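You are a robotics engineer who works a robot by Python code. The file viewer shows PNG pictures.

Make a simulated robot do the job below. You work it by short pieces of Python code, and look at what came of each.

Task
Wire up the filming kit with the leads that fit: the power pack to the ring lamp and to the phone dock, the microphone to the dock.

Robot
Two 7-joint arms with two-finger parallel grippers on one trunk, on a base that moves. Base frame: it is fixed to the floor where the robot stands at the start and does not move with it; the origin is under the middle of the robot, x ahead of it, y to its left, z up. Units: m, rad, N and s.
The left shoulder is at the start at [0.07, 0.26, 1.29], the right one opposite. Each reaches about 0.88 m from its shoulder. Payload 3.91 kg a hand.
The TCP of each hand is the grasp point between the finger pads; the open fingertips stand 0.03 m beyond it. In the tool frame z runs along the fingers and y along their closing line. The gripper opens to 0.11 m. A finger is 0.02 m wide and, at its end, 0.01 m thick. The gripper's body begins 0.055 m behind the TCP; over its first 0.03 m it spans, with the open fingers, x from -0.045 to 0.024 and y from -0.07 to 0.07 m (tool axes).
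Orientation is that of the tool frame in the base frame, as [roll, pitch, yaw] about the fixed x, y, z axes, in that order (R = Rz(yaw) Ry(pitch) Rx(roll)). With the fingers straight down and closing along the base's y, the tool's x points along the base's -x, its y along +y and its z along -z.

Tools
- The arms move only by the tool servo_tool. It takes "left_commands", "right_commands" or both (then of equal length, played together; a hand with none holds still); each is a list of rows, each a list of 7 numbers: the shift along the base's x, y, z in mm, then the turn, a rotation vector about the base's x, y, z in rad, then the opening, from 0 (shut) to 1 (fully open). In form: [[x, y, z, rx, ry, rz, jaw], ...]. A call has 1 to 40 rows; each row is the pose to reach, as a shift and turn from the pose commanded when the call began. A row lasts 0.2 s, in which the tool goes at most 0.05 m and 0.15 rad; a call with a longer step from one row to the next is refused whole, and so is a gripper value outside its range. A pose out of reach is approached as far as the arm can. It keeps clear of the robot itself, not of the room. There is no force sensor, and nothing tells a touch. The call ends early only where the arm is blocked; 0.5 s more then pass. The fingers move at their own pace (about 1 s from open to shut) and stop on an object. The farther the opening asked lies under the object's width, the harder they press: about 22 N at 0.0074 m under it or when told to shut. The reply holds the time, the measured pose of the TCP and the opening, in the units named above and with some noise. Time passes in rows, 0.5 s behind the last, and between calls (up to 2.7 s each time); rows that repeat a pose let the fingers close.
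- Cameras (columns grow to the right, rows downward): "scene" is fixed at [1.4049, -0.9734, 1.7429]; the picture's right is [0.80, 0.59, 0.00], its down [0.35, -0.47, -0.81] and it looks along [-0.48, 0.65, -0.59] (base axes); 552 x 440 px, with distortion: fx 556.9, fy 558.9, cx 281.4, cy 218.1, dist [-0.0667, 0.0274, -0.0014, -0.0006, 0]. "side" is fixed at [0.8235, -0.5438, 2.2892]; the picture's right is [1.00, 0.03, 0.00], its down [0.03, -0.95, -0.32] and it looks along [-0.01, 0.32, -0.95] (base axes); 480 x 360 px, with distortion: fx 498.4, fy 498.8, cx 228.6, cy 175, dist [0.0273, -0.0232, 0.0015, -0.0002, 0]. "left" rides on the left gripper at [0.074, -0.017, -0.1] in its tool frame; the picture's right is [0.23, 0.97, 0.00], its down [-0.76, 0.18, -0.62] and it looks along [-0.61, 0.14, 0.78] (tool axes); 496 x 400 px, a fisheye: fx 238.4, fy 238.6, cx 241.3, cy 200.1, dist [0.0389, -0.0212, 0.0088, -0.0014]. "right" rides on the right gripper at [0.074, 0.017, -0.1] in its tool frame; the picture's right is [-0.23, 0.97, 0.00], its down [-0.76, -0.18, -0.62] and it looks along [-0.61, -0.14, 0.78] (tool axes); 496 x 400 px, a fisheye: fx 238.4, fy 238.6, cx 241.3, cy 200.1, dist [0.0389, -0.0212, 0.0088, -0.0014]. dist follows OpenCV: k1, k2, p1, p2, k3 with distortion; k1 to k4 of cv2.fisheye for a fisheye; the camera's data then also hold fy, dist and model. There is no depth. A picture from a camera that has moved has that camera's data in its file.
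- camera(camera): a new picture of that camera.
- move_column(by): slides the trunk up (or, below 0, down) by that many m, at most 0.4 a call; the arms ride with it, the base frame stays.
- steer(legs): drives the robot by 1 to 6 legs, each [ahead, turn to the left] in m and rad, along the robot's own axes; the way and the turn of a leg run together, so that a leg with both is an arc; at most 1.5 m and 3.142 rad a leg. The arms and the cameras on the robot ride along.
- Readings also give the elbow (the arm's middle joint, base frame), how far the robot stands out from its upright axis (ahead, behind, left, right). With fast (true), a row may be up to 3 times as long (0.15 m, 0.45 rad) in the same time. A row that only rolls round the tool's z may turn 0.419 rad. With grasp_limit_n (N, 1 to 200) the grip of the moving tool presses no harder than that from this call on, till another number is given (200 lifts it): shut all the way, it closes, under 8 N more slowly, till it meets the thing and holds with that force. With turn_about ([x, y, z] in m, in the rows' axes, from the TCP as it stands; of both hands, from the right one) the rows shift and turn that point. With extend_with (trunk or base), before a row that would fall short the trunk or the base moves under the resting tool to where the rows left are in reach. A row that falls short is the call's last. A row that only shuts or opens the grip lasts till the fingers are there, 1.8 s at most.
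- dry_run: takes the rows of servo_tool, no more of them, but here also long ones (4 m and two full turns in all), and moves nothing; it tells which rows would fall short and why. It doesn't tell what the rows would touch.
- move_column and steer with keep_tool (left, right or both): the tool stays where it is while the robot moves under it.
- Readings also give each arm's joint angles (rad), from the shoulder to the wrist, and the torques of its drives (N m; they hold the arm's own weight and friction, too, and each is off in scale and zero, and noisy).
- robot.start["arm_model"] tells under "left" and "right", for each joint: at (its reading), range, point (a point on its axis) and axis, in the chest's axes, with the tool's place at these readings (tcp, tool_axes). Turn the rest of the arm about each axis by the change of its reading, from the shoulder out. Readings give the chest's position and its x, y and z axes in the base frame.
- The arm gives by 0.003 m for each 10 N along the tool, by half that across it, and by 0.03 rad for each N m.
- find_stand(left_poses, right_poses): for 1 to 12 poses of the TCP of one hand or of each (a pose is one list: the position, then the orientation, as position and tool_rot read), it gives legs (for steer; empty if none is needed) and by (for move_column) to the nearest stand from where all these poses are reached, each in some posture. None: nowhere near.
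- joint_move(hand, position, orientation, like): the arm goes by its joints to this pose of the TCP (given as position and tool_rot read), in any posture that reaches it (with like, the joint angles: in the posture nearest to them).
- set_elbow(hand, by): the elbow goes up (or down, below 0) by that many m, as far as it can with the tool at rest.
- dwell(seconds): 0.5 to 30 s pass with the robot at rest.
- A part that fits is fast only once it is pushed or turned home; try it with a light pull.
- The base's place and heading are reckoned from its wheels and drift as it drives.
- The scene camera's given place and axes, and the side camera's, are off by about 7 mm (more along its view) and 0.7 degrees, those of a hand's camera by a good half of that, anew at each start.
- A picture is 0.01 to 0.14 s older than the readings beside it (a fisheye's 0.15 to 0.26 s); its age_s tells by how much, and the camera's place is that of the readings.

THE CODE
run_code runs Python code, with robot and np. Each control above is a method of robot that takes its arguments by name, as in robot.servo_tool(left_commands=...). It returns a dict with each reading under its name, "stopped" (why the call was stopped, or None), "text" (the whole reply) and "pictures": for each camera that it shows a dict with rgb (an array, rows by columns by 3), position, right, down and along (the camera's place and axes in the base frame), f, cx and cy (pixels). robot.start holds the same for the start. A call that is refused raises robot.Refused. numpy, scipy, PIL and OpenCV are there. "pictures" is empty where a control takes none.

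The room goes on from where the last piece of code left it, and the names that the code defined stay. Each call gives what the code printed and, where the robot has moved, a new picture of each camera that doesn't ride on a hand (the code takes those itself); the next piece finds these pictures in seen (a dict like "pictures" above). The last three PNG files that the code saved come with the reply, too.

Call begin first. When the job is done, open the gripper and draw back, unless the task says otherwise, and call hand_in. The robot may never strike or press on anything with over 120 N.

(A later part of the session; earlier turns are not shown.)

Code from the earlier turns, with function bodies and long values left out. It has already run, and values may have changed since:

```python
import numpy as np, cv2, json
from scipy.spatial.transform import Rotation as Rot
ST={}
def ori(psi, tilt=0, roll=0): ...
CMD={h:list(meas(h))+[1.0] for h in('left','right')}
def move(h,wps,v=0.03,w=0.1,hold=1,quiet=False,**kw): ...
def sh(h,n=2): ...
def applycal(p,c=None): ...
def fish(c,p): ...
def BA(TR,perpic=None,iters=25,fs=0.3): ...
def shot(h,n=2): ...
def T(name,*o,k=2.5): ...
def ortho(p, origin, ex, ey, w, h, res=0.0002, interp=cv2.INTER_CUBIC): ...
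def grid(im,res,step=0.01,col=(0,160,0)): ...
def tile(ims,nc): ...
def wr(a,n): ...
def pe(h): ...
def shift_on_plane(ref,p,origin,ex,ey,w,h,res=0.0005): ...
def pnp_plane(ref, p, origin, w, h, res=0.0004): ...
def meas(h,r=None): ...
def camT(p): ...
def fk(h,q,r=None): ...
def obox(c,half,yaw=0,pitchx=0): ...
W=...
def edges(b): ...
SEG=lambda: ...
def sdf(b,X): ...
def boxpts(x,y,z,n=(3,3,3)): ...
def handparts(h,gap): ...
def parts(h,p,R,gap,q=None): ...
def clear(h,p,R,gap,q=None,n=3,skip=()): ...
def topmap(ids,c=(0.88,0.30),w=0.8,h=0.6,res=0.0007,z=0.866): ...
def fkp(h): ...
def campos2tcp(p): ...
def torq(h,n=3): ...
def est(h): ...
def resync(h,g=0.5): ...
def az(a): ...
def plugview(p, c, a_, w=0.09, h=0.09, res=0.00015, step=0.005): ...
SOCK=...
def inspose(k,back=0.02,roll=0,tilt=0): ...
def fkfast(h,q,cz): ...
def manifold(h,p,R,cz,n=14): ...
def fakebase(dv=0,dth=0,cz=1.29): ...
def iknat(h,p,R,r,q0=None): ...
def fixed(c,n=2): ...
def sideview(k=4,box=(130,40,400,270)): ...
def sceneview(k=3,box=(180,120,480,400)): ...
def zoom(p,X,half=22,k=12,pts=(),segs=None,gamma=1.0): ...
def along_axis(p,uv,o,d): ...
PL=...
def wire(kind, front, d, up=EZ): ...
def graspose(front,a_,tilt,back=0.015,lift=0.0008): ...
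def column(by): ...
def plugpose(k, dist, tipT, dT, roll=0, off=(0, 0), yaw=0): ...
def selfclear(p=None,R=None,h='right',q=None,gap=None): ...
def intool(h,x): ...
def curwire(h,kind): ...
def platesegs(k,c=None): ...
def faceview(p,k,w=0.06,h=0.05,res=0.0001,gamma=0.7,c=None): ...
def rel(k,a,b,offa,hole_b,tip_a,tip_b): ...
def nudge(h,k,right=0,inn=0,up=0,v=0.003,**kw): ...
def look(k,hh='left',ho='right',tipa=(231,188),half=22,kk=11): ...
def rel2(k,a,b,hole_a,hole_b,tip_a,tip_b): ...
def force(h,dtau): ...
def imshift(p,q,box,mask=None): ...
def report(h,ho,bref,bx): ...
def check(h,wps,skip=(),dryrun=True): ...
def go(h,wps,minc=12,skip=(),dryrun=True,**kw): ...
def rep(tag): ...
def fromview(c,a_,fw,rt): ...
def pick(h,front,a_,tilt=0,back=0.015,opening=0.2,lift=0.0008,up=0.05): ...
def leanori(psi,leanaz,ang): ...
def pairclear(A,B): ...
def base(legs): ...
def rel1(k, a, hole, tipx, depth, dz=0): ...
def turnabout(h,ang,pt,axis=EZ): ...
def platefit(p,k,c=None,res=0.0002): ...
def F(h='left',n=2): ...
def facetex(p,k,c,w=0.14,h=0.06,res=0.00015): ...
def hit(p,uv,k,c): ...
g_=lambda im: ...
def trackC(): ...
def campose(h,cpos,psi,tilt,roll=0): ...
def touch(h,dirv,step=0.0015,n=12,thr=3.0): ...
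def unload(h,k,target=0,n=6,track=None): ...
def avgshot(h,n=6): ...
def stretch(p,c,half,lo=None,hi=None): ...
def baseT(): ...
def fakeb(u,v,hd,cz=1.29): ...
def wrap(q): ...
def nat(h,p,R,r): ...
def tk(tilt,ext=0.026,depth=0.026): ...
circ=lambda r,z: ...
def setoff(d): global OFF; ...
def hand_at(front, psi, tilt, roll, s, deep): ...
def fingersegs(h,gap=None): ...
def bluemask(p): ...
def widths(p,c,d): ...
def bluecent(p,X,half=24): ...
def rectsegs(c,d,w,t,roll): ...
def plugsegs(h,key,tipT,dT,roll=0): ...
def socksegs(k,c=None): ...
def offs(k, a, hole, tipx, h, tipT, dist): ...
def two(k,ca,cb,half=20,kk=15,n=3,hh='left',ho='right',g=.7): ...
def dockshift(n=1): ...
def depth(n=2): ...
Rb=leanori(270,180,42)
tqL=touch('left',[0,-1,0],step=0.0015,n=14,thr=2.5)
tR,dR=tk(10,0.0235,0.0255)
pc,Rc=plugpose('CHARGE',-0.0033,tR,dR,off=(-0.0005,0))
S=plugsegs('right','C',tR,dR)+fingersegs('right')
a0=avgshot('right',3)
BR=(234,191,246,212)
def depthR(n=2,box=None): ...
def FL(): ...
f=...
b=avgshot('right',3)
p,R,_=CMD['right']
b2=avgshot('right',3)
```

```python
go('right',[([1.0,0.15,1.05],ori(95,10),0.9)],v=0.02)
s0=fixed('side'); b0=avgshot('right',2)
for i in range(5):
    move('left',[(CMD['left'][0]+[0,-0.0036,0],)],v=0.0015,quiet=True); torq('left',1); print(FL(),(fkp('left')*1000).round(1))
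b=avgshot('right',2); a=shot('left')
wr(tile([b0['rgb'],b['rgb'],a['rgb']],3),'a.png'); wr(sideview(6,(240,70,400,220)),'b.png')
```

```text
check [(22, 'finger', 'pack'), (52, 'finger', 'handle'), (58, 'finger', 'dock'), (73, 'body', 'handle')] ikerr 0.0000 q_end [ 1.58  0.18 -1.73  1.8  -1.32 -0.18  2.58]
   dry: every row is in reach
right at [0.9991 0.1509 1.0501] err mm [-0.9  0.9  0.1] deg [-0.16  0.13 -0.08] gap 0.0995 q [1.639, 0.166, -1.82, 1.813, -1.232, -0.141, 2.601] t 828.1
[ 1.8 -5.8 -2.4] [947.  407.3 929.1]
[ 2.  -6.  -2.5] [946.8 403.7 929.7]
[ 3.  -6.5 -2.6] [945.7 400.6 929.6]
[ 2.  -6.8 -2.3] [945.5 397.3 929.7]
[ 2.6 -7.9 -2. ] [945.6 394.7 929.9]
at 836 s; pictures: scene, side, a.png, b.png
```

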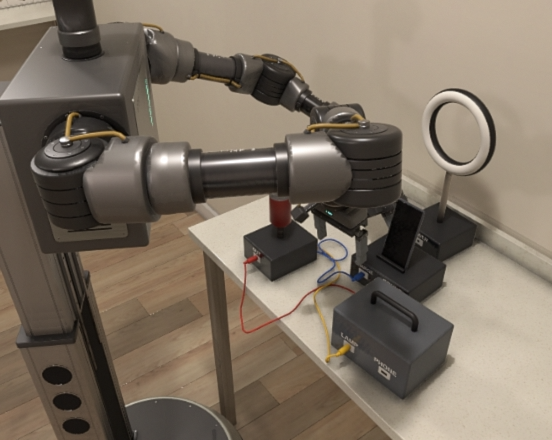

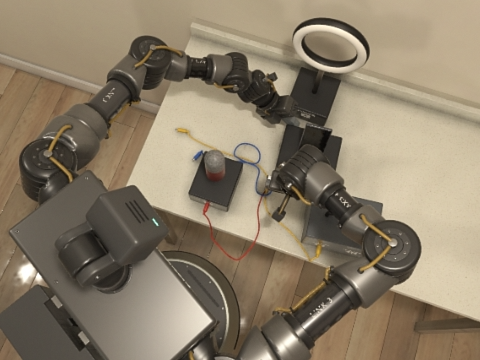

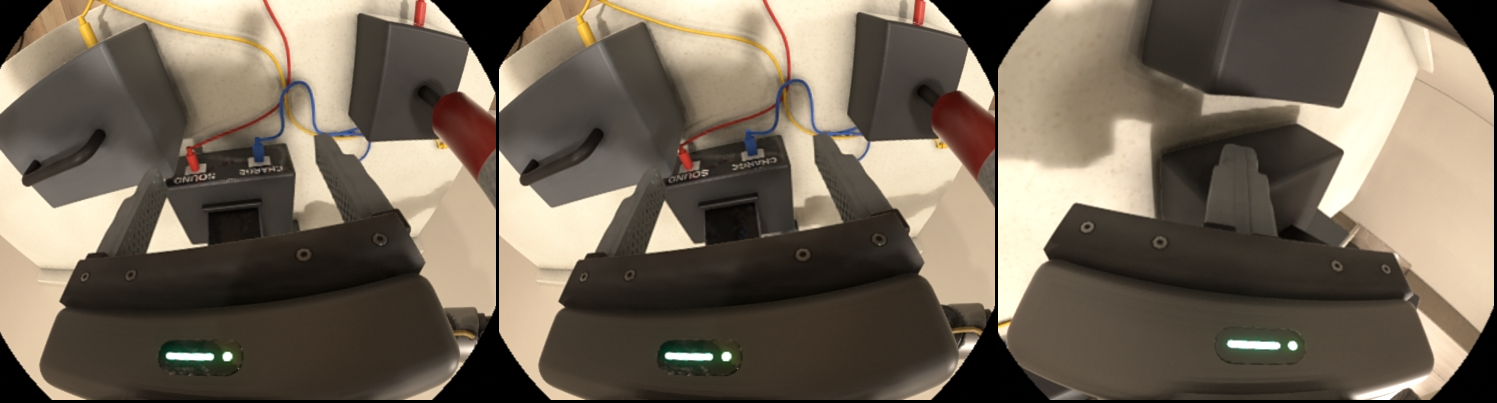

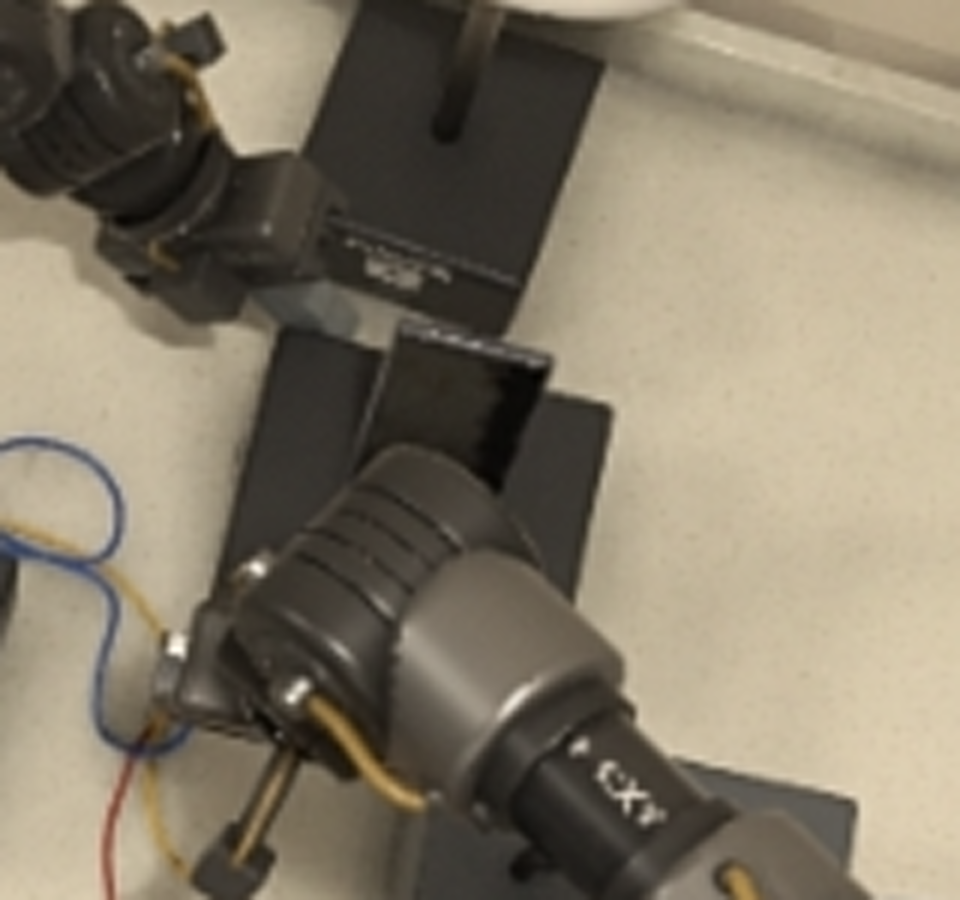

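```python
p=CMD['left'][0].copy(); p[1]=0.422
move('left',[(p,)],v=0.005)
tqL=touch('left',[0,1,0],step=0.0015,n=14,thr=2.5)
s0=fixed('side'); b0=None
for i in range(8):
    move('left',[(CMD['left'][0]+[0,0.0015,0],)],v=0.0015,quiet=True); torq('left',2); f=FL(); s=fixed('side')
    sh_=imshift(s0,s,(296,20,372,90)); print(f,(fkp('left')*1000).round(1),(CMD['left'][0]*1000).round(1),sh_.round(2))
    if f[1]>14 or abs(sh_[1])>0.5: break
```

```text
left at [0.9475 0.4225 0.9316] err mm [-0.4  0.5  1.3] deg [-0.06 -0.32 -0.01] gap 0.0001 q [1.223, 0.391, -1.707, 0.948, -0.511, 0.243, -0.449] t 837.5
touch 6 [2.2 4.8 0.8] [948.5 429.7 930.8] [947.9 432.5 930.3]
[ 2.5  6.7 -0.7] [947.3 428.7 928.6] [947.9 434.  930.3] [ 0.01 -0.01  1.  ]
[ 2.9  8.7 -0.7] [946.8 429.6 928.9] [947.9 435.5 930.3] [ 0.01 -0.01  1.  ]
[ 3.9  9.8 -1.1] [948.  431.  930.5] [947.9 437.  930.3] [ 0.22 -0.45  1.  ]
[ 1.9 10.  -0.5] [947.6 431.7 930.4] [947.9 438.5 930.3] [ 0.33 -0.68  0.99]
at 853 s; pictures: scene, side
```

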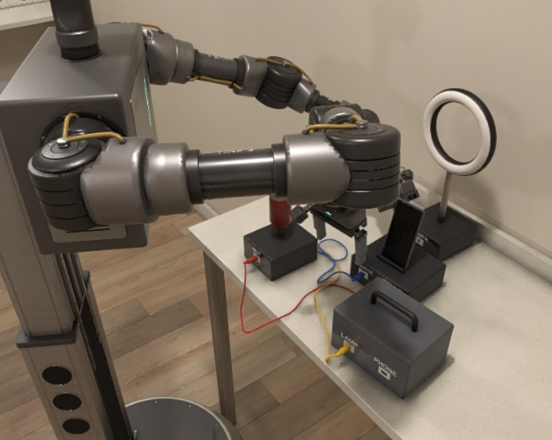

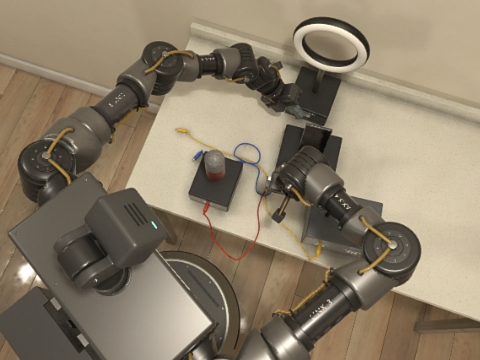

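```python
p=CMD['left'][0].copy(); p[1]=0.414
move('left',[(p,),(p-Rb[:,2]*0.04,),(p-Rb[:,2]*0.08,)],v=0.008)
def setbox(k,dc=(0,0,0),yaw=None,c=None):
    W[k]=(np.array(c,float) if c is not None else W[k][0]+np.array(dc),Rot.from_euler('z',yaw,degrees=True).as_matrix() if yaw is not None else W[k][1],W[k][2])
setbox('dock',yaw=5,c=[1.027,0.321,0.896]); W['phone']=(W['phone'][0]+[0.004,-0.004,0],Rot.from_euler('z',5,degrees=True).as_matrix()@W['phone'][1],W['phone'][2])
go('left',[([0.80,0.39,1.03],ori(260,0,25)),([0.72,0.34,1.04],ori(245,0,0),0.6),([0.68,0.27,1.0],ori(245,0,0))],v=0.02,minc=20)
go('right',[([1.10,0.0,1.12],ori(130,15),0.9)],v=0.03)
a=sh('left'); wr(a['rgb'],'a.png'); wr(topmap([a],(0.76,0.29),0.36,0.28,0.0004)[0],'b.png')
```

```text
left at [0.8942 0.4138 0.9901] err mm [-0.2 -0.2  0.4] deg [-0.06 -0.2   0.05] gap 0.0001 q [1.293, 0.611, -1.651, 1.29, -0.595, 0.138, -0.389] t 856.6
check [(45, 'body', 'micbody'), (49, 'finger', 'mic'), (56, 'finger', 'lamp'), (61, 'finger', 'dock')] ikerr 0.0000 q_end [ 1.58  0.77 -1.95  2.05 -1.24 -0.16 -0.23]
   dry: every row is in reach
left at [0.6807 0.2693 1.0004] err mm [ 0.7 -0.7  0.4] deg [-0.22 -0.19 -0.1 ] gap 0.0656 q [1.63, 0.761, -2.016, 2.058, -1.189, -0.141, -0.229] t 860.6
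check [(43, 'finger', 'handle'), (57, 'finger', 'pack'), (108, 'body', 'handle'), (117, 'body', 'micbody')] ikerr 0.0000 q_end [ 1.79  0.76 -1.77  2.37 -1.18 -0.03  1.96]
   dry: every row is in reach
right at [ 1.0994 -0.0008  1.1217] err mm [-0.6 -0.8  1.7] deg [ 0.    0.19 -0.06] gap 0.0995 q [1.763, 0.756, -1.761, 2.363, -1.187, -0.04, 1.957] t 862.8
at 863 s; pictures: scene, side, a.png, b.png
```

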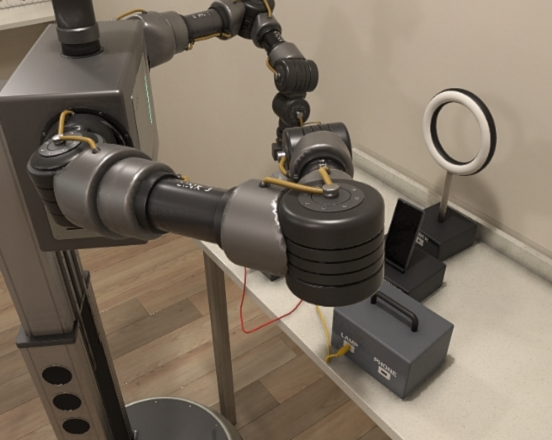

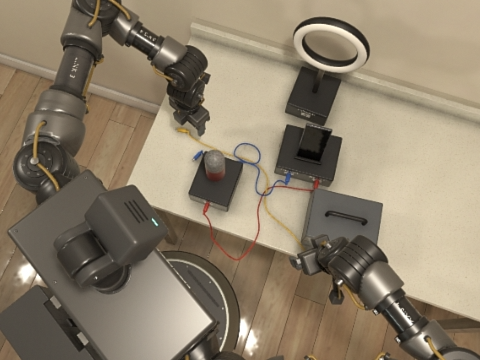

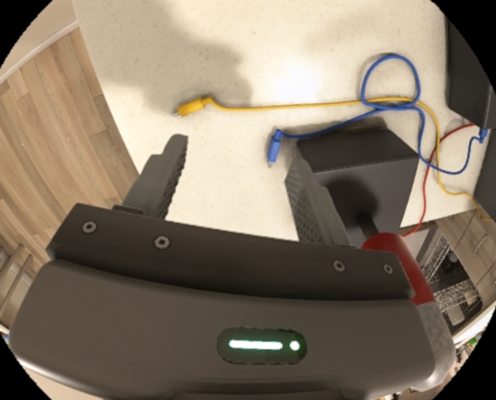

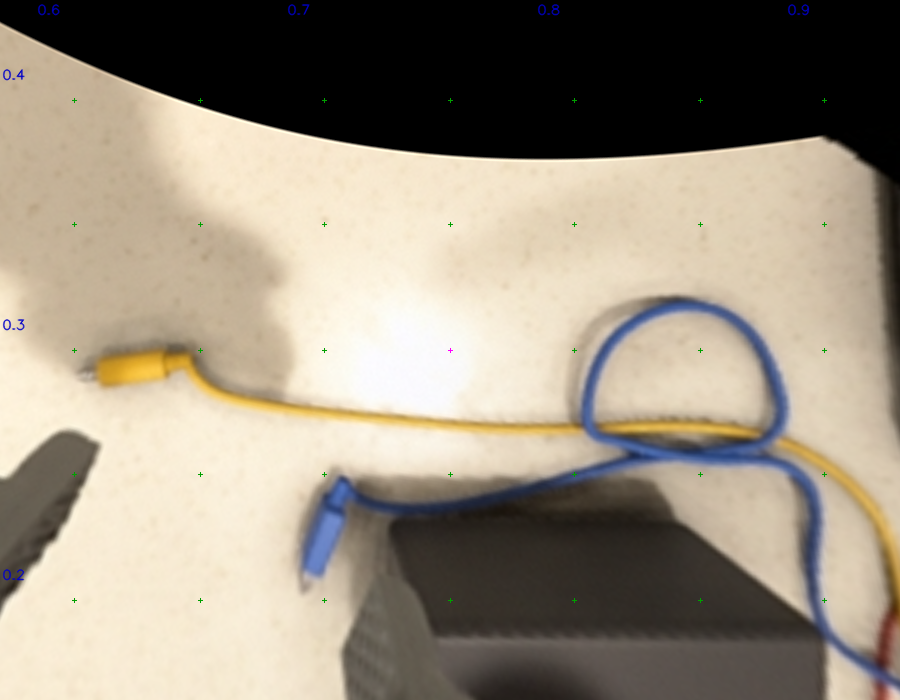

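```python
frontA=np.array([0.7055,0.201,0.8705]); azA=250
pl,Rl=hand_at(frontA,azA,-8,12,-0.002,0.005)
V=[a]
go('left',[(pl-Rl[:,2]*0.07+[-0.02,0.01,0],Rl,0.4)],v=0.015,minc=12); V.append(sh('left'))
go('left',[(pl-Rl[:,2]*0.035,Rl,0.2)],v=0.01,minc=10); V.append(sh('left'))
print(check('left',[(pl,Rl,0.18)]))
cen=frontA-az(azA)*0.013
wr(tile([zoom(p_,cen,30,8,gamma=1.0) for p_ in V],3),'a.png')
wr(tile([plugview(p_,cen+[0,0,0.008],azA,0.06,0.08,0.000167) for p_ in V],3),'b.png')
```

```text
check [(35, 'finger', 'mic'), (44, 'body', 'micbody'), (64, 'finger', 'table'), (65, 'finger', 'micbody')] ikerr 0.0000 q_end [ 1.42  0.94 -2.02  2.3  -0.92 -0.54 -0.22]
   dry: every row is in reach
left at [0.6613 0.2032 0.9625] err mm [-0.7 -0.2 -0. ] deg [-0.07  0.07 -0.24] gap 0.0437 q [1.408, 0.942, -2.005, 2.293, -0.93, -0.539, -0.223] t 864.8
check [(14, 'finger', 'mic'), (20, 'body', 'micbody'), (33, 'finger', 'table'), (47, 'finger', 'micbody')] ikerr 0.0000 q_end [ 1.32  0.84 -2.01  2.2  -0.87 -0.6  -0.23]
   dry: every row is in reach
left at [0.6916 0.1954 0.9282] err mm [ 1.2 -0.1 -0.4] deg [-0.07  0.07 -0.24] gap 0.0217 q [1.328, 0.833, -2.018, 2.203, -0.869, -0.592, -0.23] t 866.9
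check [(-1, 'finger', 'table'), (6, 'finger', 'mic'), (13, 'body', 'micbody'), (25, 'body', 'mic')] ikerr 0.0000 q_end [ 1.25  0.8  -2.02  2.1  -0.78 -0.61 -0.32]
   dry: every row is in reach
-1
zoom pic 367 x0,y0,k 245 123 8
zoom pic 368 x0,y0,k 235 83 8
zoom pic 369 x0,y0,k 212 89 8
at 867 s; pictures: scene, side, a.png, b.png
```

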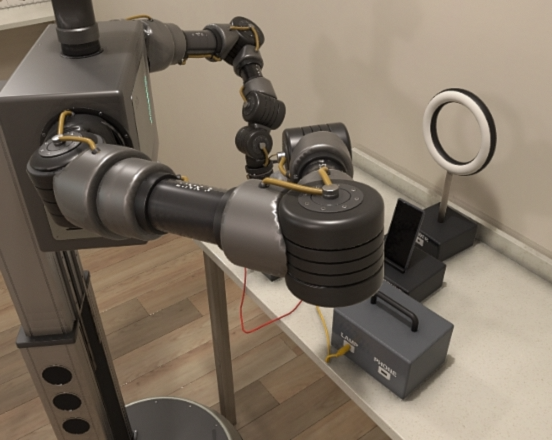

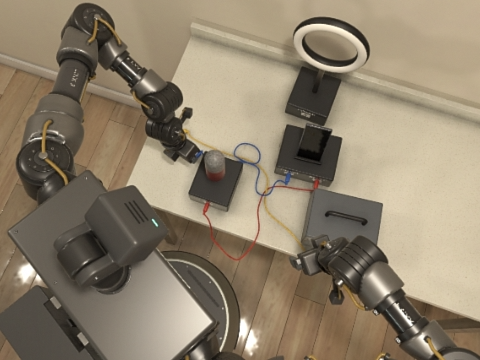

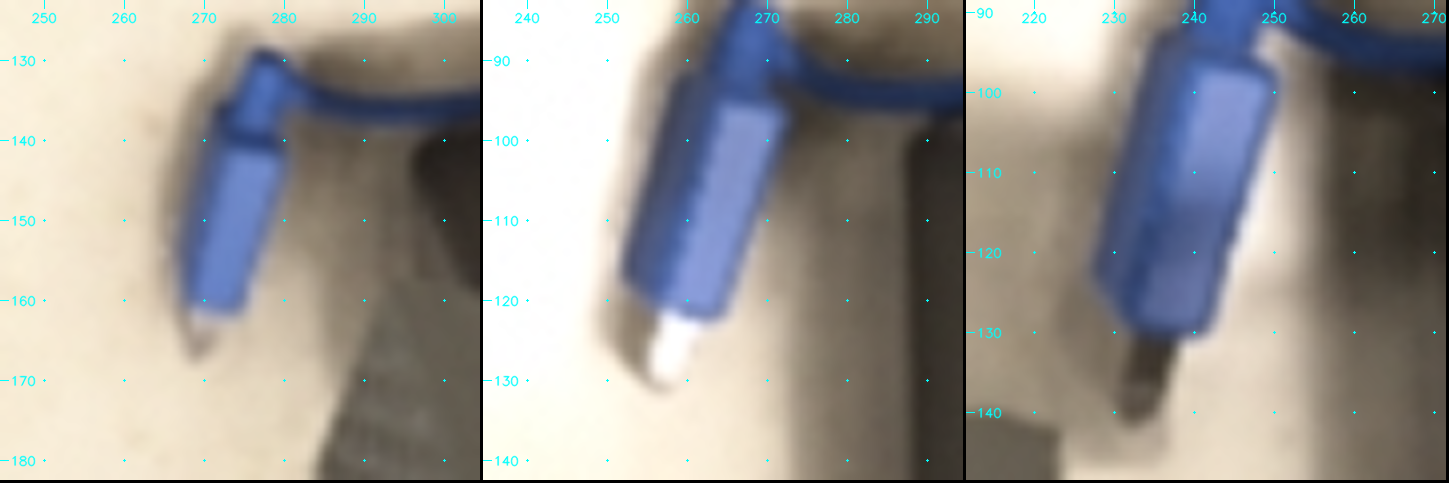

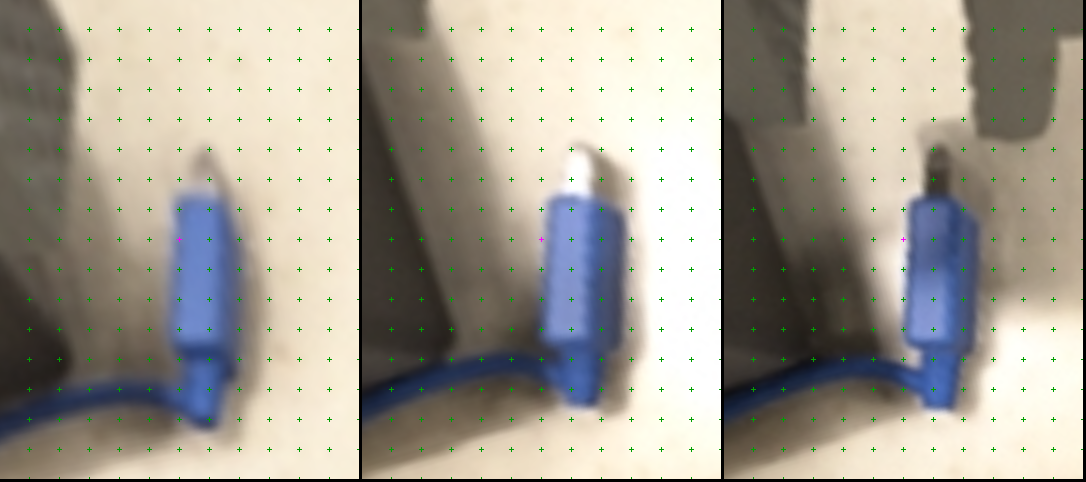

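```python
frontA=np.array([0.7035,0.208,0.8698]); azA=248.5
pl,Rl=hand_at(frontA,azA,-8,12,-0.0015,0.0025)
print(check('left',[(pl-Rl[:,2]*0.02,Rl,0.18),(pl,)]))
move('left',[(pl-Rl[:,2]*0.02,Rl,0.18)],v=0.006,quiet=True); resync('left')
move('left',[(pl,)],v=0.004); a=sh('left')
move('left',[(None,None,0.0)],hold=3); b=sh('left'); pgm=est('left'); Rg=meas('left')[1]
move('left',[(pl-Rl[:,2]*0.05,)],v=0.01); c=sh('left')
wr(tile([zoom(p_,(240,145),45,5,gamma=.8) for p_ in (a,b,c)],3),'a.png')
```

```text
check [(1, 'finger', 'table'), (9, 'finger', 'mic'), (16, 'body', 'micbody'), (27, 'body', 'mic')] ikerr 0.0000 q_end [ 1.26  0.82 -2.02  2.09 -0.78 -0.58 -0.37]
   dry: every row is in reach
1
left at [0.6958 0.2053 0.8964] err mm [-0.5  0.2 -0. ] deg [-0.18  0.11  0.29] gap 0.0201 q [1.253, 0.819, -2.007, 2.087, -0.787, -0.574, -0.365] t 869.9
left at [0.6955 0.2048 0.8968] err mm [-0.8 -0.3  0.4] deg [-0.16  0.17 -0.16] gap 0.0081 q [1.255, 0.82, -2.007, 2.087, -0.787, -0.572, -0.374] t 871.5
left at [0.6841 0.2026 0.945 ] err mm [-0.   0.1  0.1] deg [-0.16  0.17 -0.16] gap 0.0081 q [1.374, 0.871, -2.009, 2.231, -0.899, -0.546, -0.248] t 873.7
zoom pic 370 x0,y0,k 195 100 5
zoom pic 371 x0,y0,k 195 100 5
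zoom pic 372 x0,y0,k 195 100 5
at 874 s; pictures: scene, side, a.png
```

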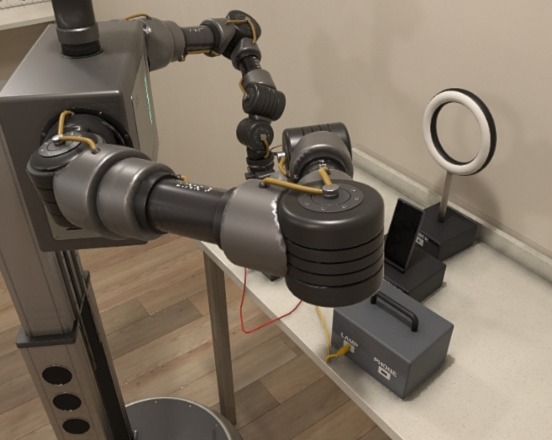

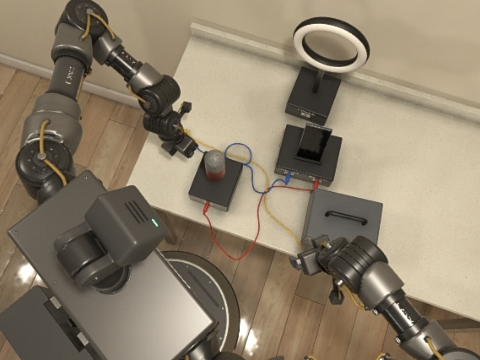

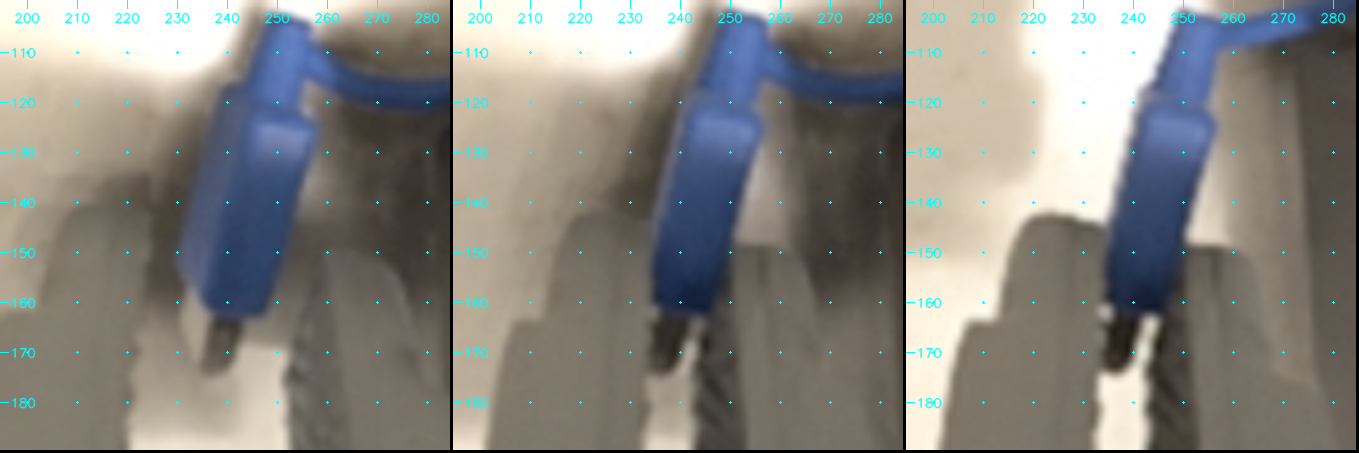

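```python
frontT=Rg.T@(frontA-pgm); frontT[1]=0; dTL=Rg.T@az(azA); dTL[1]=0; dTL/=np.linalg.norm(dTL); print(frontT,dTL)
go('right',[([1.14,0.02,1.17],ori(170,15,-15),0.5)],v=0.03)
wp=[([0.685,0.26,0.99],ori(245,-8,8)),([0.74,0.32,1.06],ori(235,-8,0)),([0.84,0.31,1.13],ori(220,-8,0))]
go('left',wp,v=0.015,minc=20)
a=sh('left'); wr(a['rgb'],'a.png'); wr(sideview(),'b.png')
```

```text
[0.0016 0.     0.0284] [-0.9908  0.     -0.1351]
check [(136, 'finger', 'handle'), (139, 'finger', 'pack'), (204, 'body', 'handle'), (217, 'body', 'pack')] ikerr 0.0000 q_end [ 1.84  0.89 -1.7   2.27 -1.16  0.09  1.05]
   dry: every row is in reach
right at [1.1392 0.0189 1.1686] err mm [-0.8 -1.1 -1.4] deg [-0.16  0.09  0.33] gap 0.0555 q [1.822, 0.892, -1.696, 2.276, -1.162, 0.075, 1.04] t 876.4
check [(31, 'body', 'micbody'), (31, 'finger', 'mic'), (61, 'j6', 'micbody'), (63, 'finger', 'table')] ikerr 0.0000 q_end [ 1.83  0.45 -1.88  1.79 -1.25  0.07 -0.59]
   dry: every row is in reach
left at [0.8411 0.31   1.1304] err mm [ 1.1 -0.   0.4] deg [-0.14  0.22  0.04] gap 0.0081 q [1.864, 0.433, -1.939, 1.782, -1.204, 0.096, -0.581] t 881.3
at 882 s; pictures: scene, side, a.png, b.png
```

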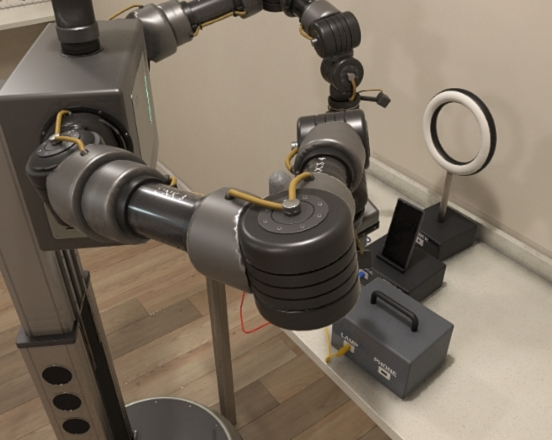

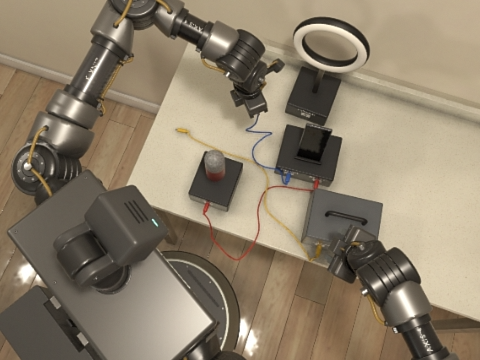

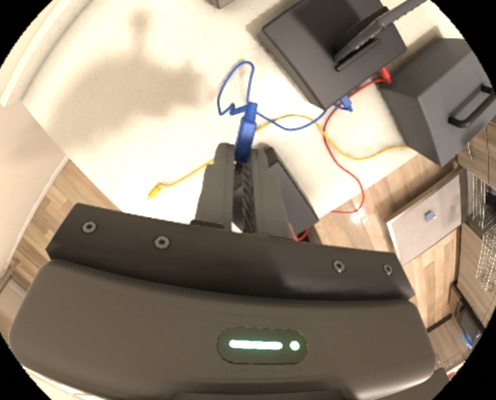

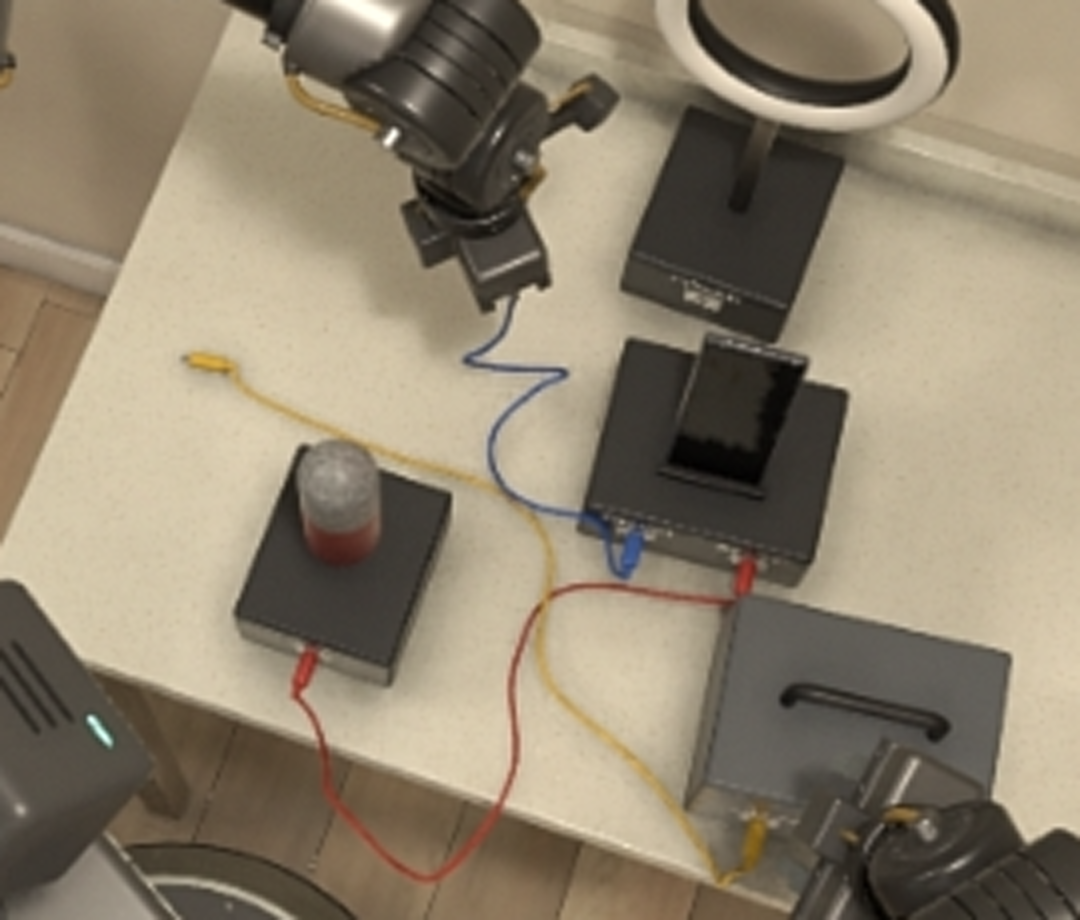

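```python
HF=np.array([0.955,0.135,1.125]); HP=205
Rl=ori(HP,-7.8,45); pl=HF-Rl@frontT
pr,Rr=hand_at(HF,HP,15,-45,0.021,0.0065)
go('left',[([0.91,0.23,1.17],ori(210,-8,20)),(pl+[0,0,0.02],Rl),(pl,)],v=0.015,minc=25)
go('right',[(pr-Rr[:,2]*0.11+az(HP+90)*0.02,Rr,0.3),(pr-Rr[:,2]*0.07,)],v=0.02,minc=12)
a=sh('left'); b=avgshot('right',3)
def plugsegsL():
    R=meas('left')[1]; d=R@dTL; f=est('left')+R@frontT; t=R[:,1]; w=np.cross(d,t); P=PL['A']; M=np.c_[d,w,t]
    return edges((f+d*P['Lp']/2,M,np.array([P['Lp'],P['pw'],P['pt']])/2))+edges((f-d*P['Lb']/2,M,np.array([P['Lb'],P['bw'],P['bt']])/2))
PL['A'].update(Lb=0.0255,bt=0.008)
S=plugsegsL()+fingersegs('left'); cen=HF-az(HP)*0.012
wr(tile([zoom(b,cen,36,8,gamma=.7),zoom(b,cen,36,8,segs=S,gamma=.7),zoom(a,cen,48,6,gamma=.7),zoom(a,cen,48,6,segs=S,gamma=.7)],2),'a.png'); wr(tile([a['rgb'],b['rgb']],2),'b.png')
```

```text
check [(49, 'body', 'micbody'), (94, 'finger', 'micbody'), (101, 'flange', 'micbody'), (117, 'cam', 'ring')] ikerr 0.0000 q_end [ 1.57  0.46 -1.66  1.8  -0.81  0.44 -0.64]
   dry: every row is in reach
left at [0.9413 0.1514 1.1445] err mm [-0.5  0.8 -0.2] deg [-0.35 -0.26 -0.11] gap 0.0081 q [1.573, 0.459, -1.653, 1.791, -0.815, 0.445, -0.648] t 885.7
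check [(48, 'left finger', 'right finger'), (80, 'left body', 'right finger'), (169, 'finger', 'handle'), (182, 'finger', 'pack')] ikerr 0.0000 q_end [ 1.62  0.78 -1.58  2.26 -0.76 -0.09  0.39]
   dry: every row is in reach
right at [1.0229 0.0936 1.1893] err mm [-0.1 -2.6  0.4] deg [0.04 0.03 0.11] gap 0.0333 q [1.616, 0.787, -1.573, 2.264, -0.764, -0.087, 0.393] t 889.0
zoom pic 377 x0,y0,k 201 98 8
zoom pic 377 x0,y0,k 201 98 8
zoom pic 374 x0,y0,k 197 89 6
zoom pic 374 x0,y0,k 197 89 6
at 890 s; pictures: scene, side, a.png, b.png
```

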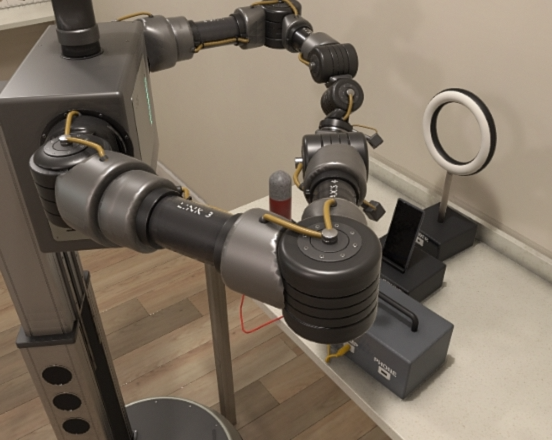

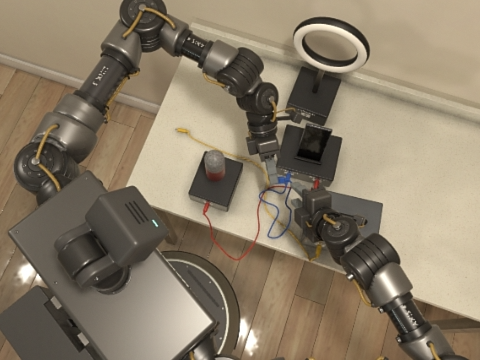

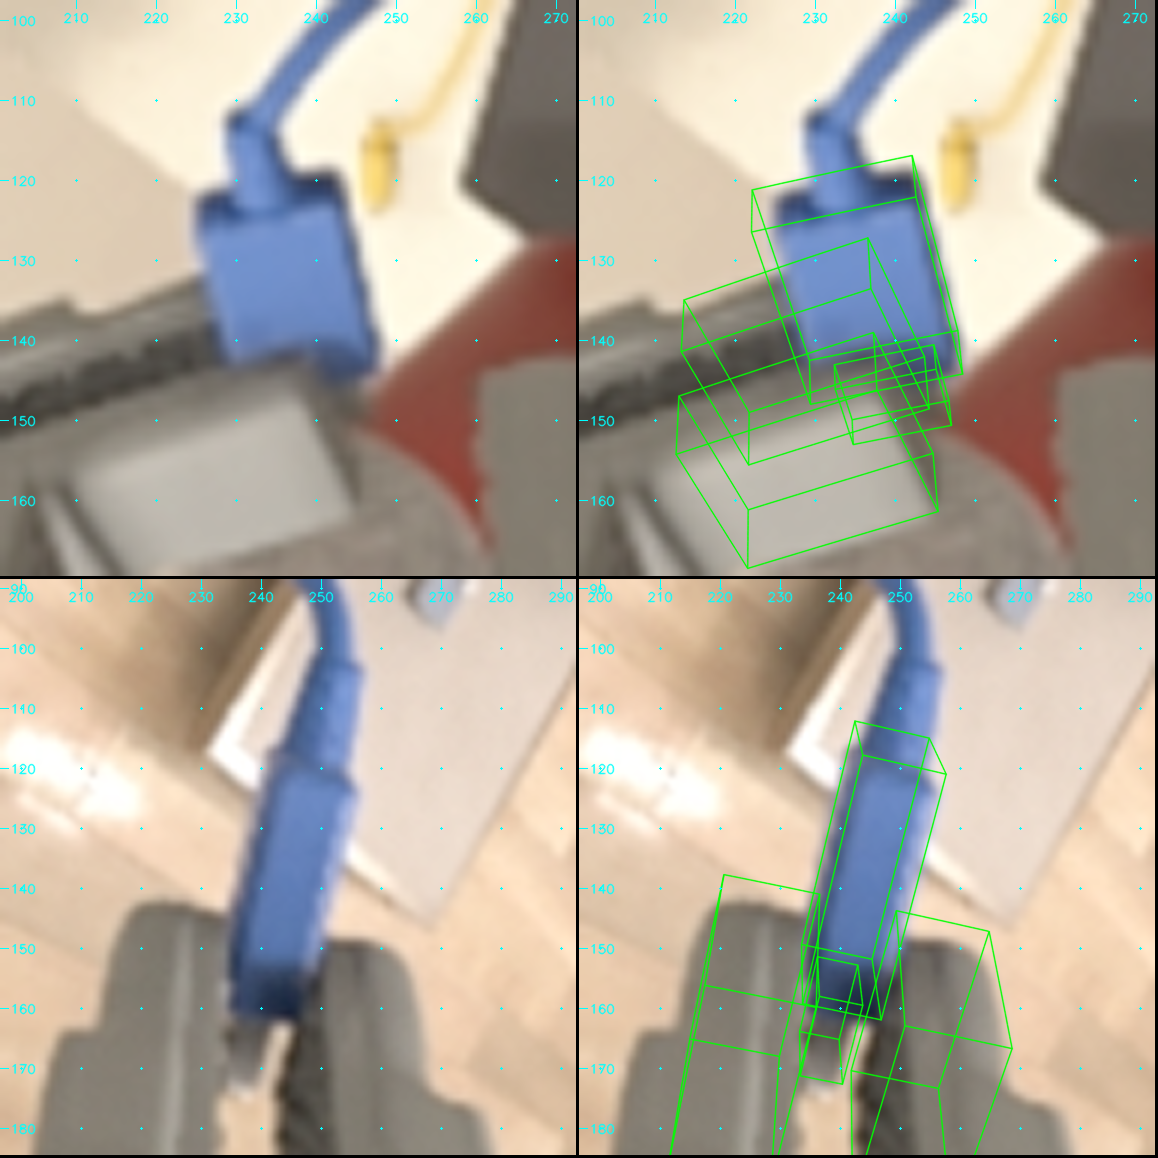

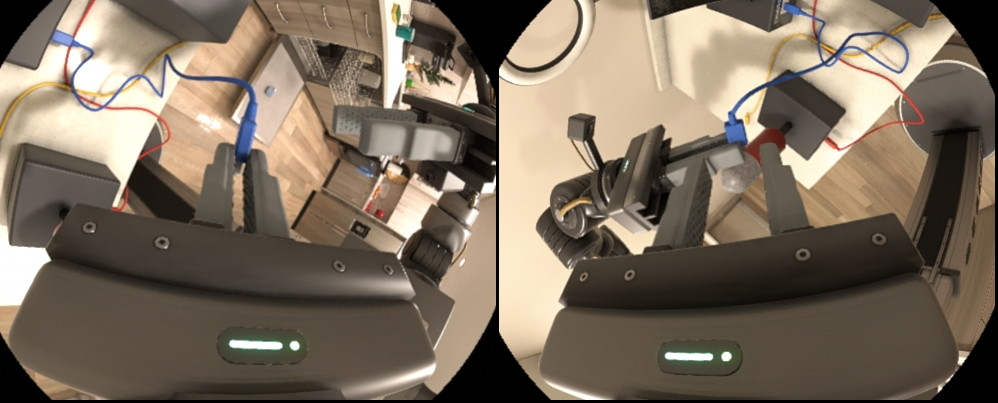

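```python
PL['A'].update(Lb=0.025,bw=0.016)
Rm=meas('left')[1]; fA=est('left')+Rm@frontT
pr,Rr=hand_at(fA,HP,15,-45,0.0215,0.0065)
print(check('right',[(pr-Rr[:,2]*0.025,Rr,0.26),(pr,)]))
move('right',[(pr-Rr[:,2]*0.025,Rr,0.26)],v=0.01)
tq0=torq('right',2)
move('right',[(pr,)],v=0.004); print(F('right'))
a=avgshot('left',2); b=avgshot('right',2)
S=plugsegsL()+fingersegs('left')+fingersegs('right'); cen=fA-az(HP)*0.012
wr(tile([zoom(b,cen,42,7,gamma=.7),zoom(b,cen,42,7,segs=S,gamma=.7),zoom(a,cen,49,6,gamma=.7),zoom(a,cen,49,6,segs=S,gamma=.7)],2),'a.png')
```

```text
check [(4, 'left finger', 'right finger'), (139, 'finger', 'micbody'), (146, 'body', 'handle'), (154, 'finger', 'handle')] ikerr 0.0000 q_end [ 1.51  0.63 -1.61  2.15 -0.71 -0.21  0.33]
   dry: every row is in reach
4
right at [1.0007 0.1203 1.157 ] err mm [ 1.2  0.1 -1.2] deg [0.04 0.03 0.11] gap 0.0281 q [1.553, 0.684, -1.611, 2.19, -0.723, -0.166, 0.351] t 891.1
right at [0.9862 0.1328 1.1414] err mm [-0.3 -0.2  0.2] deg [0.04 0.03 0.05] gap 0.0281 q [1.513, 0.632, -1.621, 2.152, -0.707, -0.204, 0.326] t 893.8
[ 0.7 -0.8  0.8]
zoom pic 381 x0,y0,k 194 133 7
zoom pic 381 x0,y0,k 194 133 7
zoom pic 379 x0,y0,k 196 88 6
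zoom pic 379 x0,y0,k 196 88 6
at 895 s; pictures: scene, side, a.png
```

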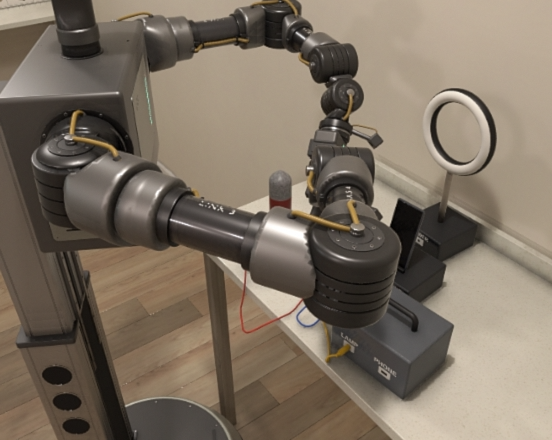

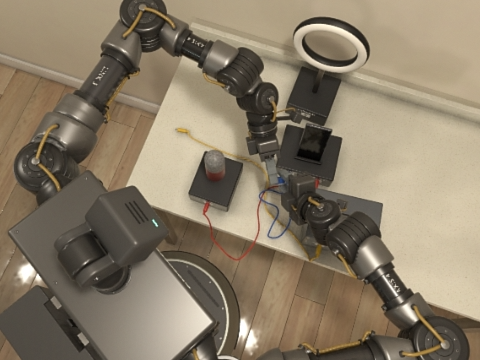

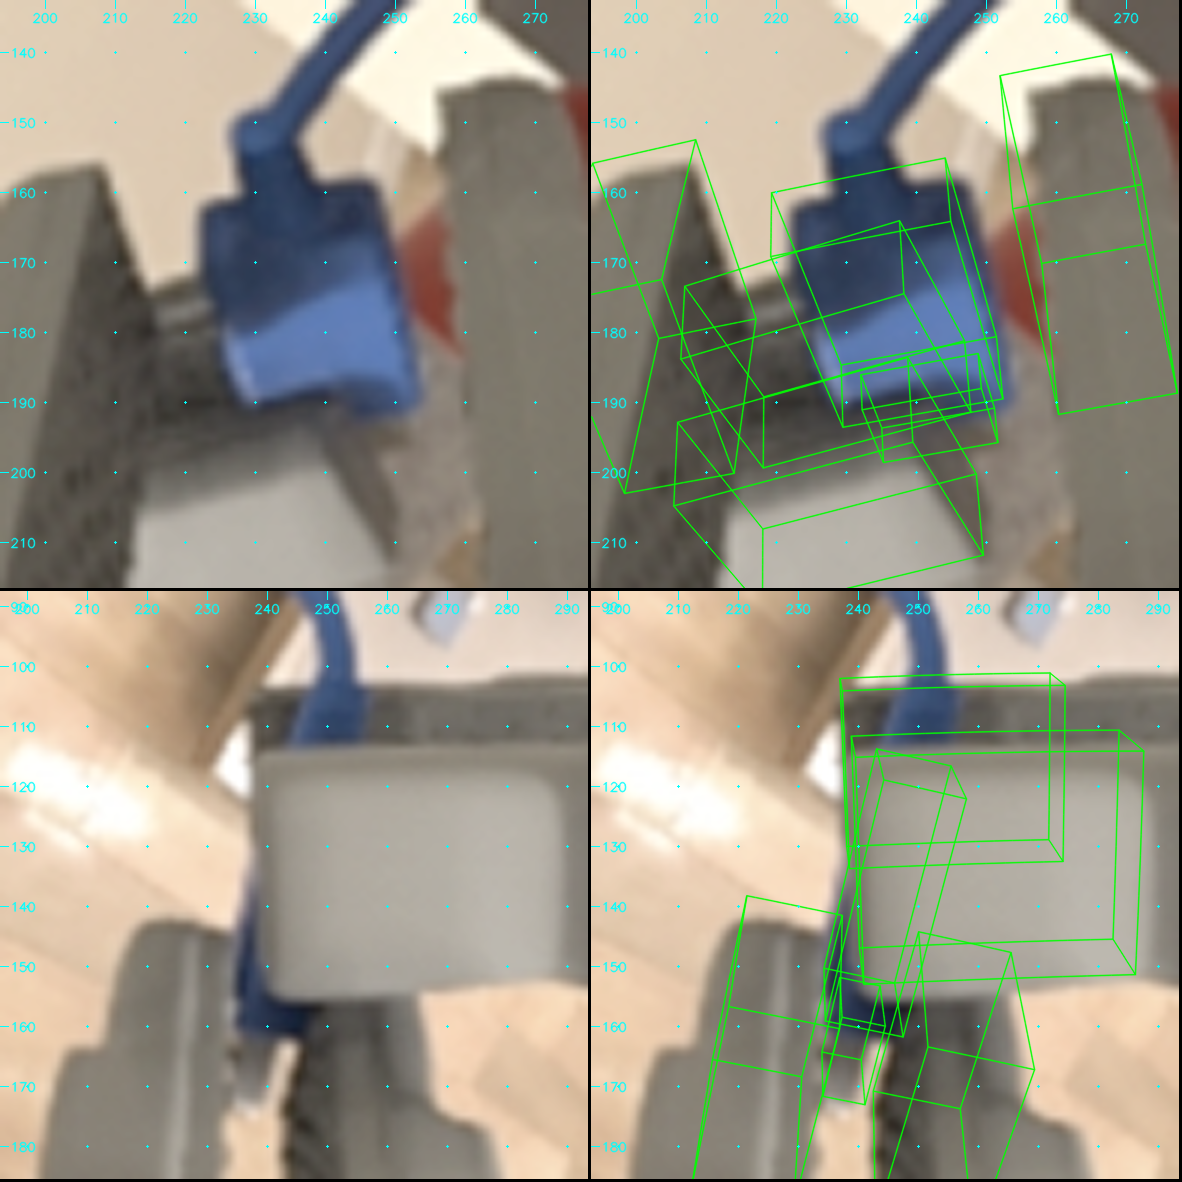

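```python
move('right',[(None,None,0.0)],hold=4); print(F('right'))
b1=avgshot('right',2)
if 0.013<ST['right_finger_gap']<0.02:
    RR=meas('right')[1]; pR=est('right'); RL=meas('left')[1]; fA=est('left')+RL@frontT; dw=RL@dTL
    tipT=RR.T@(fA+dw*0.009-pR); dT=RR.T@dw; print(tipT,dT)
    move('left',[(None,None,0.16)],hold=4)
    p,R,_=CMD['left']
    move('left',[(p+az(HP)*0.006-R[:,2]*0.012,),(p+az(HP)*0.015-R[:,2]*0.05,)],v=0.005)
b=avgshot('right',3); a=avgshot('left',2)
wr(tile([zoom(b1,(240,175),42,7,gamma=.7),zoom(b,(240,175),42,7,gamma=.7),a['rgb']],3),'a.png')
```

```text
right at [0.987  0.131  1.1408] err mm [ 0.5 -1.9 -0.4] deg [0.01 0.07 0.05] gap 0.0162 q [1.511, 0.632, -1.62, 2.154, -0.707, -0.208, 0.33] t 896.1
[ 0.7 -0.9  0.3]
[-0.0285 -0.0009  0.0323] [-0.9659 -0.0002  0.259 ]
left at [0.9415 0.1518 1.1446] err mm [-0.3  1.2 -0.1] deg [0.02 0.35 0.06] gap 0.0182 q [1.597, 0.454, -1.684, 1.792, -0.791, 0.452, -0.632] t 898.5
left at [0.9068 0.1732 1.1791] err mm [-0.5  0.1 -0.6] deg [0.06 0.18 0.  ] gap 0.0182 q [1.662, 0.557, -1.658, 1.841, -0.838, 0.534, -0.632] t 901.3
zoom pic 383 x0,y0,k 198 133 7
zoom pic 386 x0,y0,k 198 133 7
at 901 s; pictures: scene, side, a.png
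```

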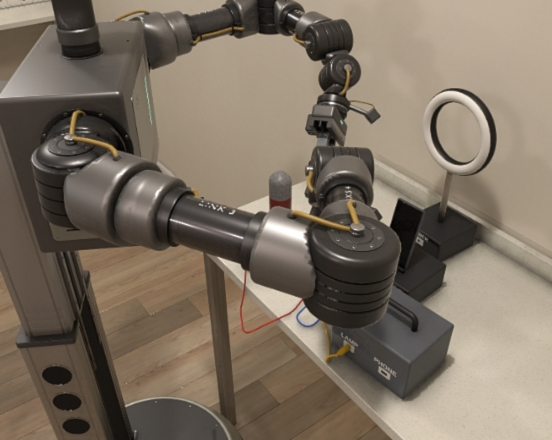

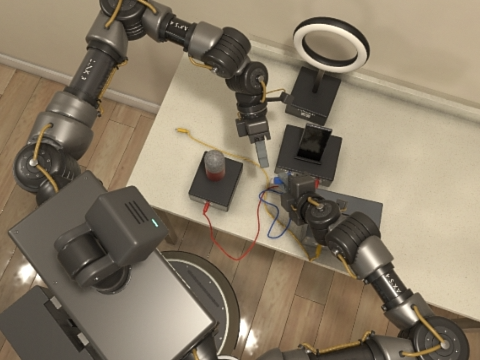

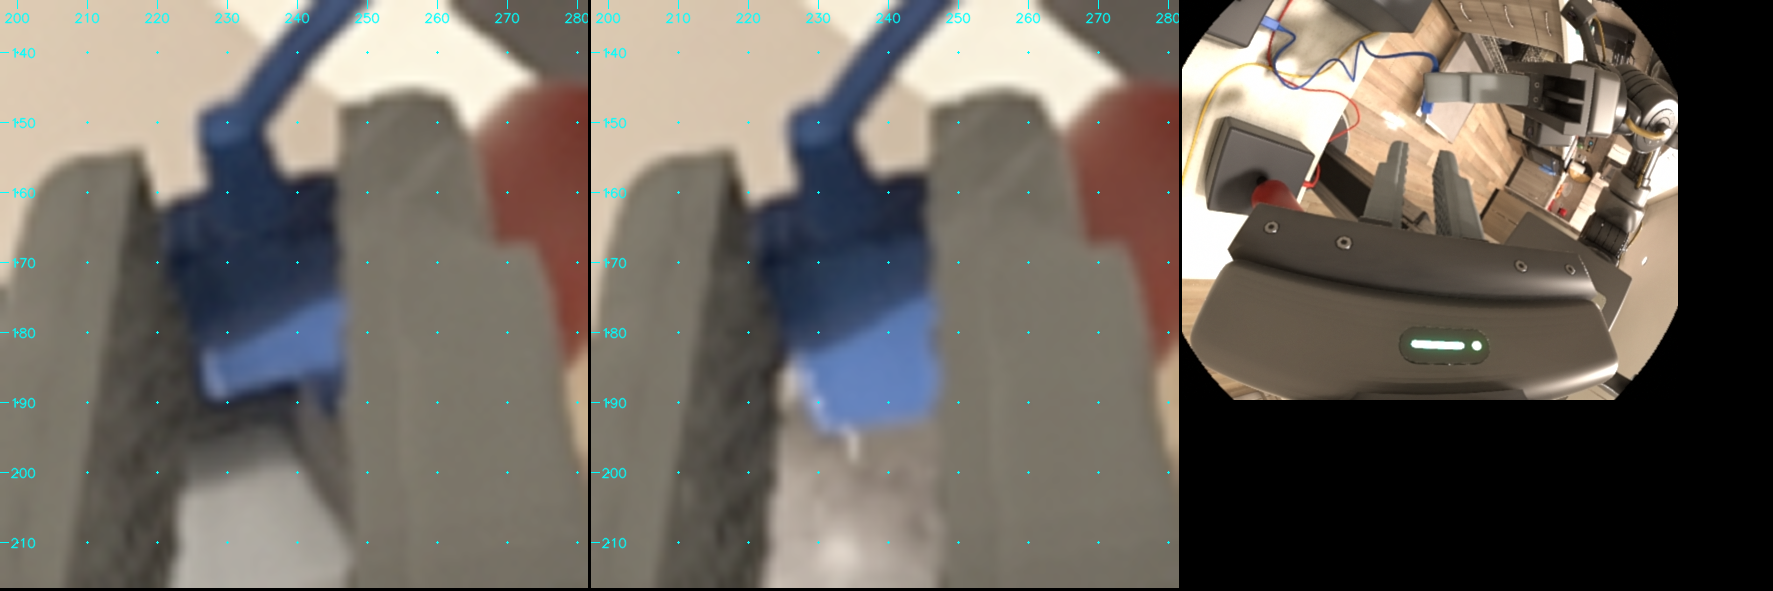

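```python
tipT[1]=0; dT[1]=0
go('left',[([0.88,0.21,1.23],ori(190,0,25),0.9),([0.80,0.22,1.26],ori(150,10,0))],v=0.025,minc=15)
pp,Rp=plugpose('PHONE',0.03,tipT,dT); print(pp)
wp=[([1.0,0.08,1.10],ori(190,10,-20)),([1.03,0.02,1.04],ori(160,5,-5)),([1.11,-0.02,1.0],ori(130,5,0)),([1.19,-0.03,0.96],ori(105,10,0)),(pp+[0,-0.015,0.0],Rp)]
print(check('right',wp))
```

```text
check [(33, 'right body', 'left finger'), (72, 'finger', 'micbody'), (95, 'body', 'micbody'), (123, 'right body', 'left cam')] ikerr 0.0000 q_end [ 2.29  0.28 -2.01  2.01 -1.28  0.55 -1.54]
   dry: every row is in reach
left at [0.8008 0.2213 1.2604] err mm [0.8 1.3 0.4] deg [-0.19  0.41 -0.03] gap 0.0994 q [2.318, 0.265, -2.059, 2.012, -1.229, 0.559, -1.538] t 904.7
[1.2227 0.0132 0.9258]
check [(39, 'finger', 'table'), (61, 'body', 'pack'), (62, 'finger', 'pack'), (94, 'body', 'handle')] ikerr 0.0000 q_end [ 1.36  0.9  -1.95  1.92 -0.83 -0.39  1.84]
   dry: every row is in reach
39
at 905 s; pictures: scene, side
```

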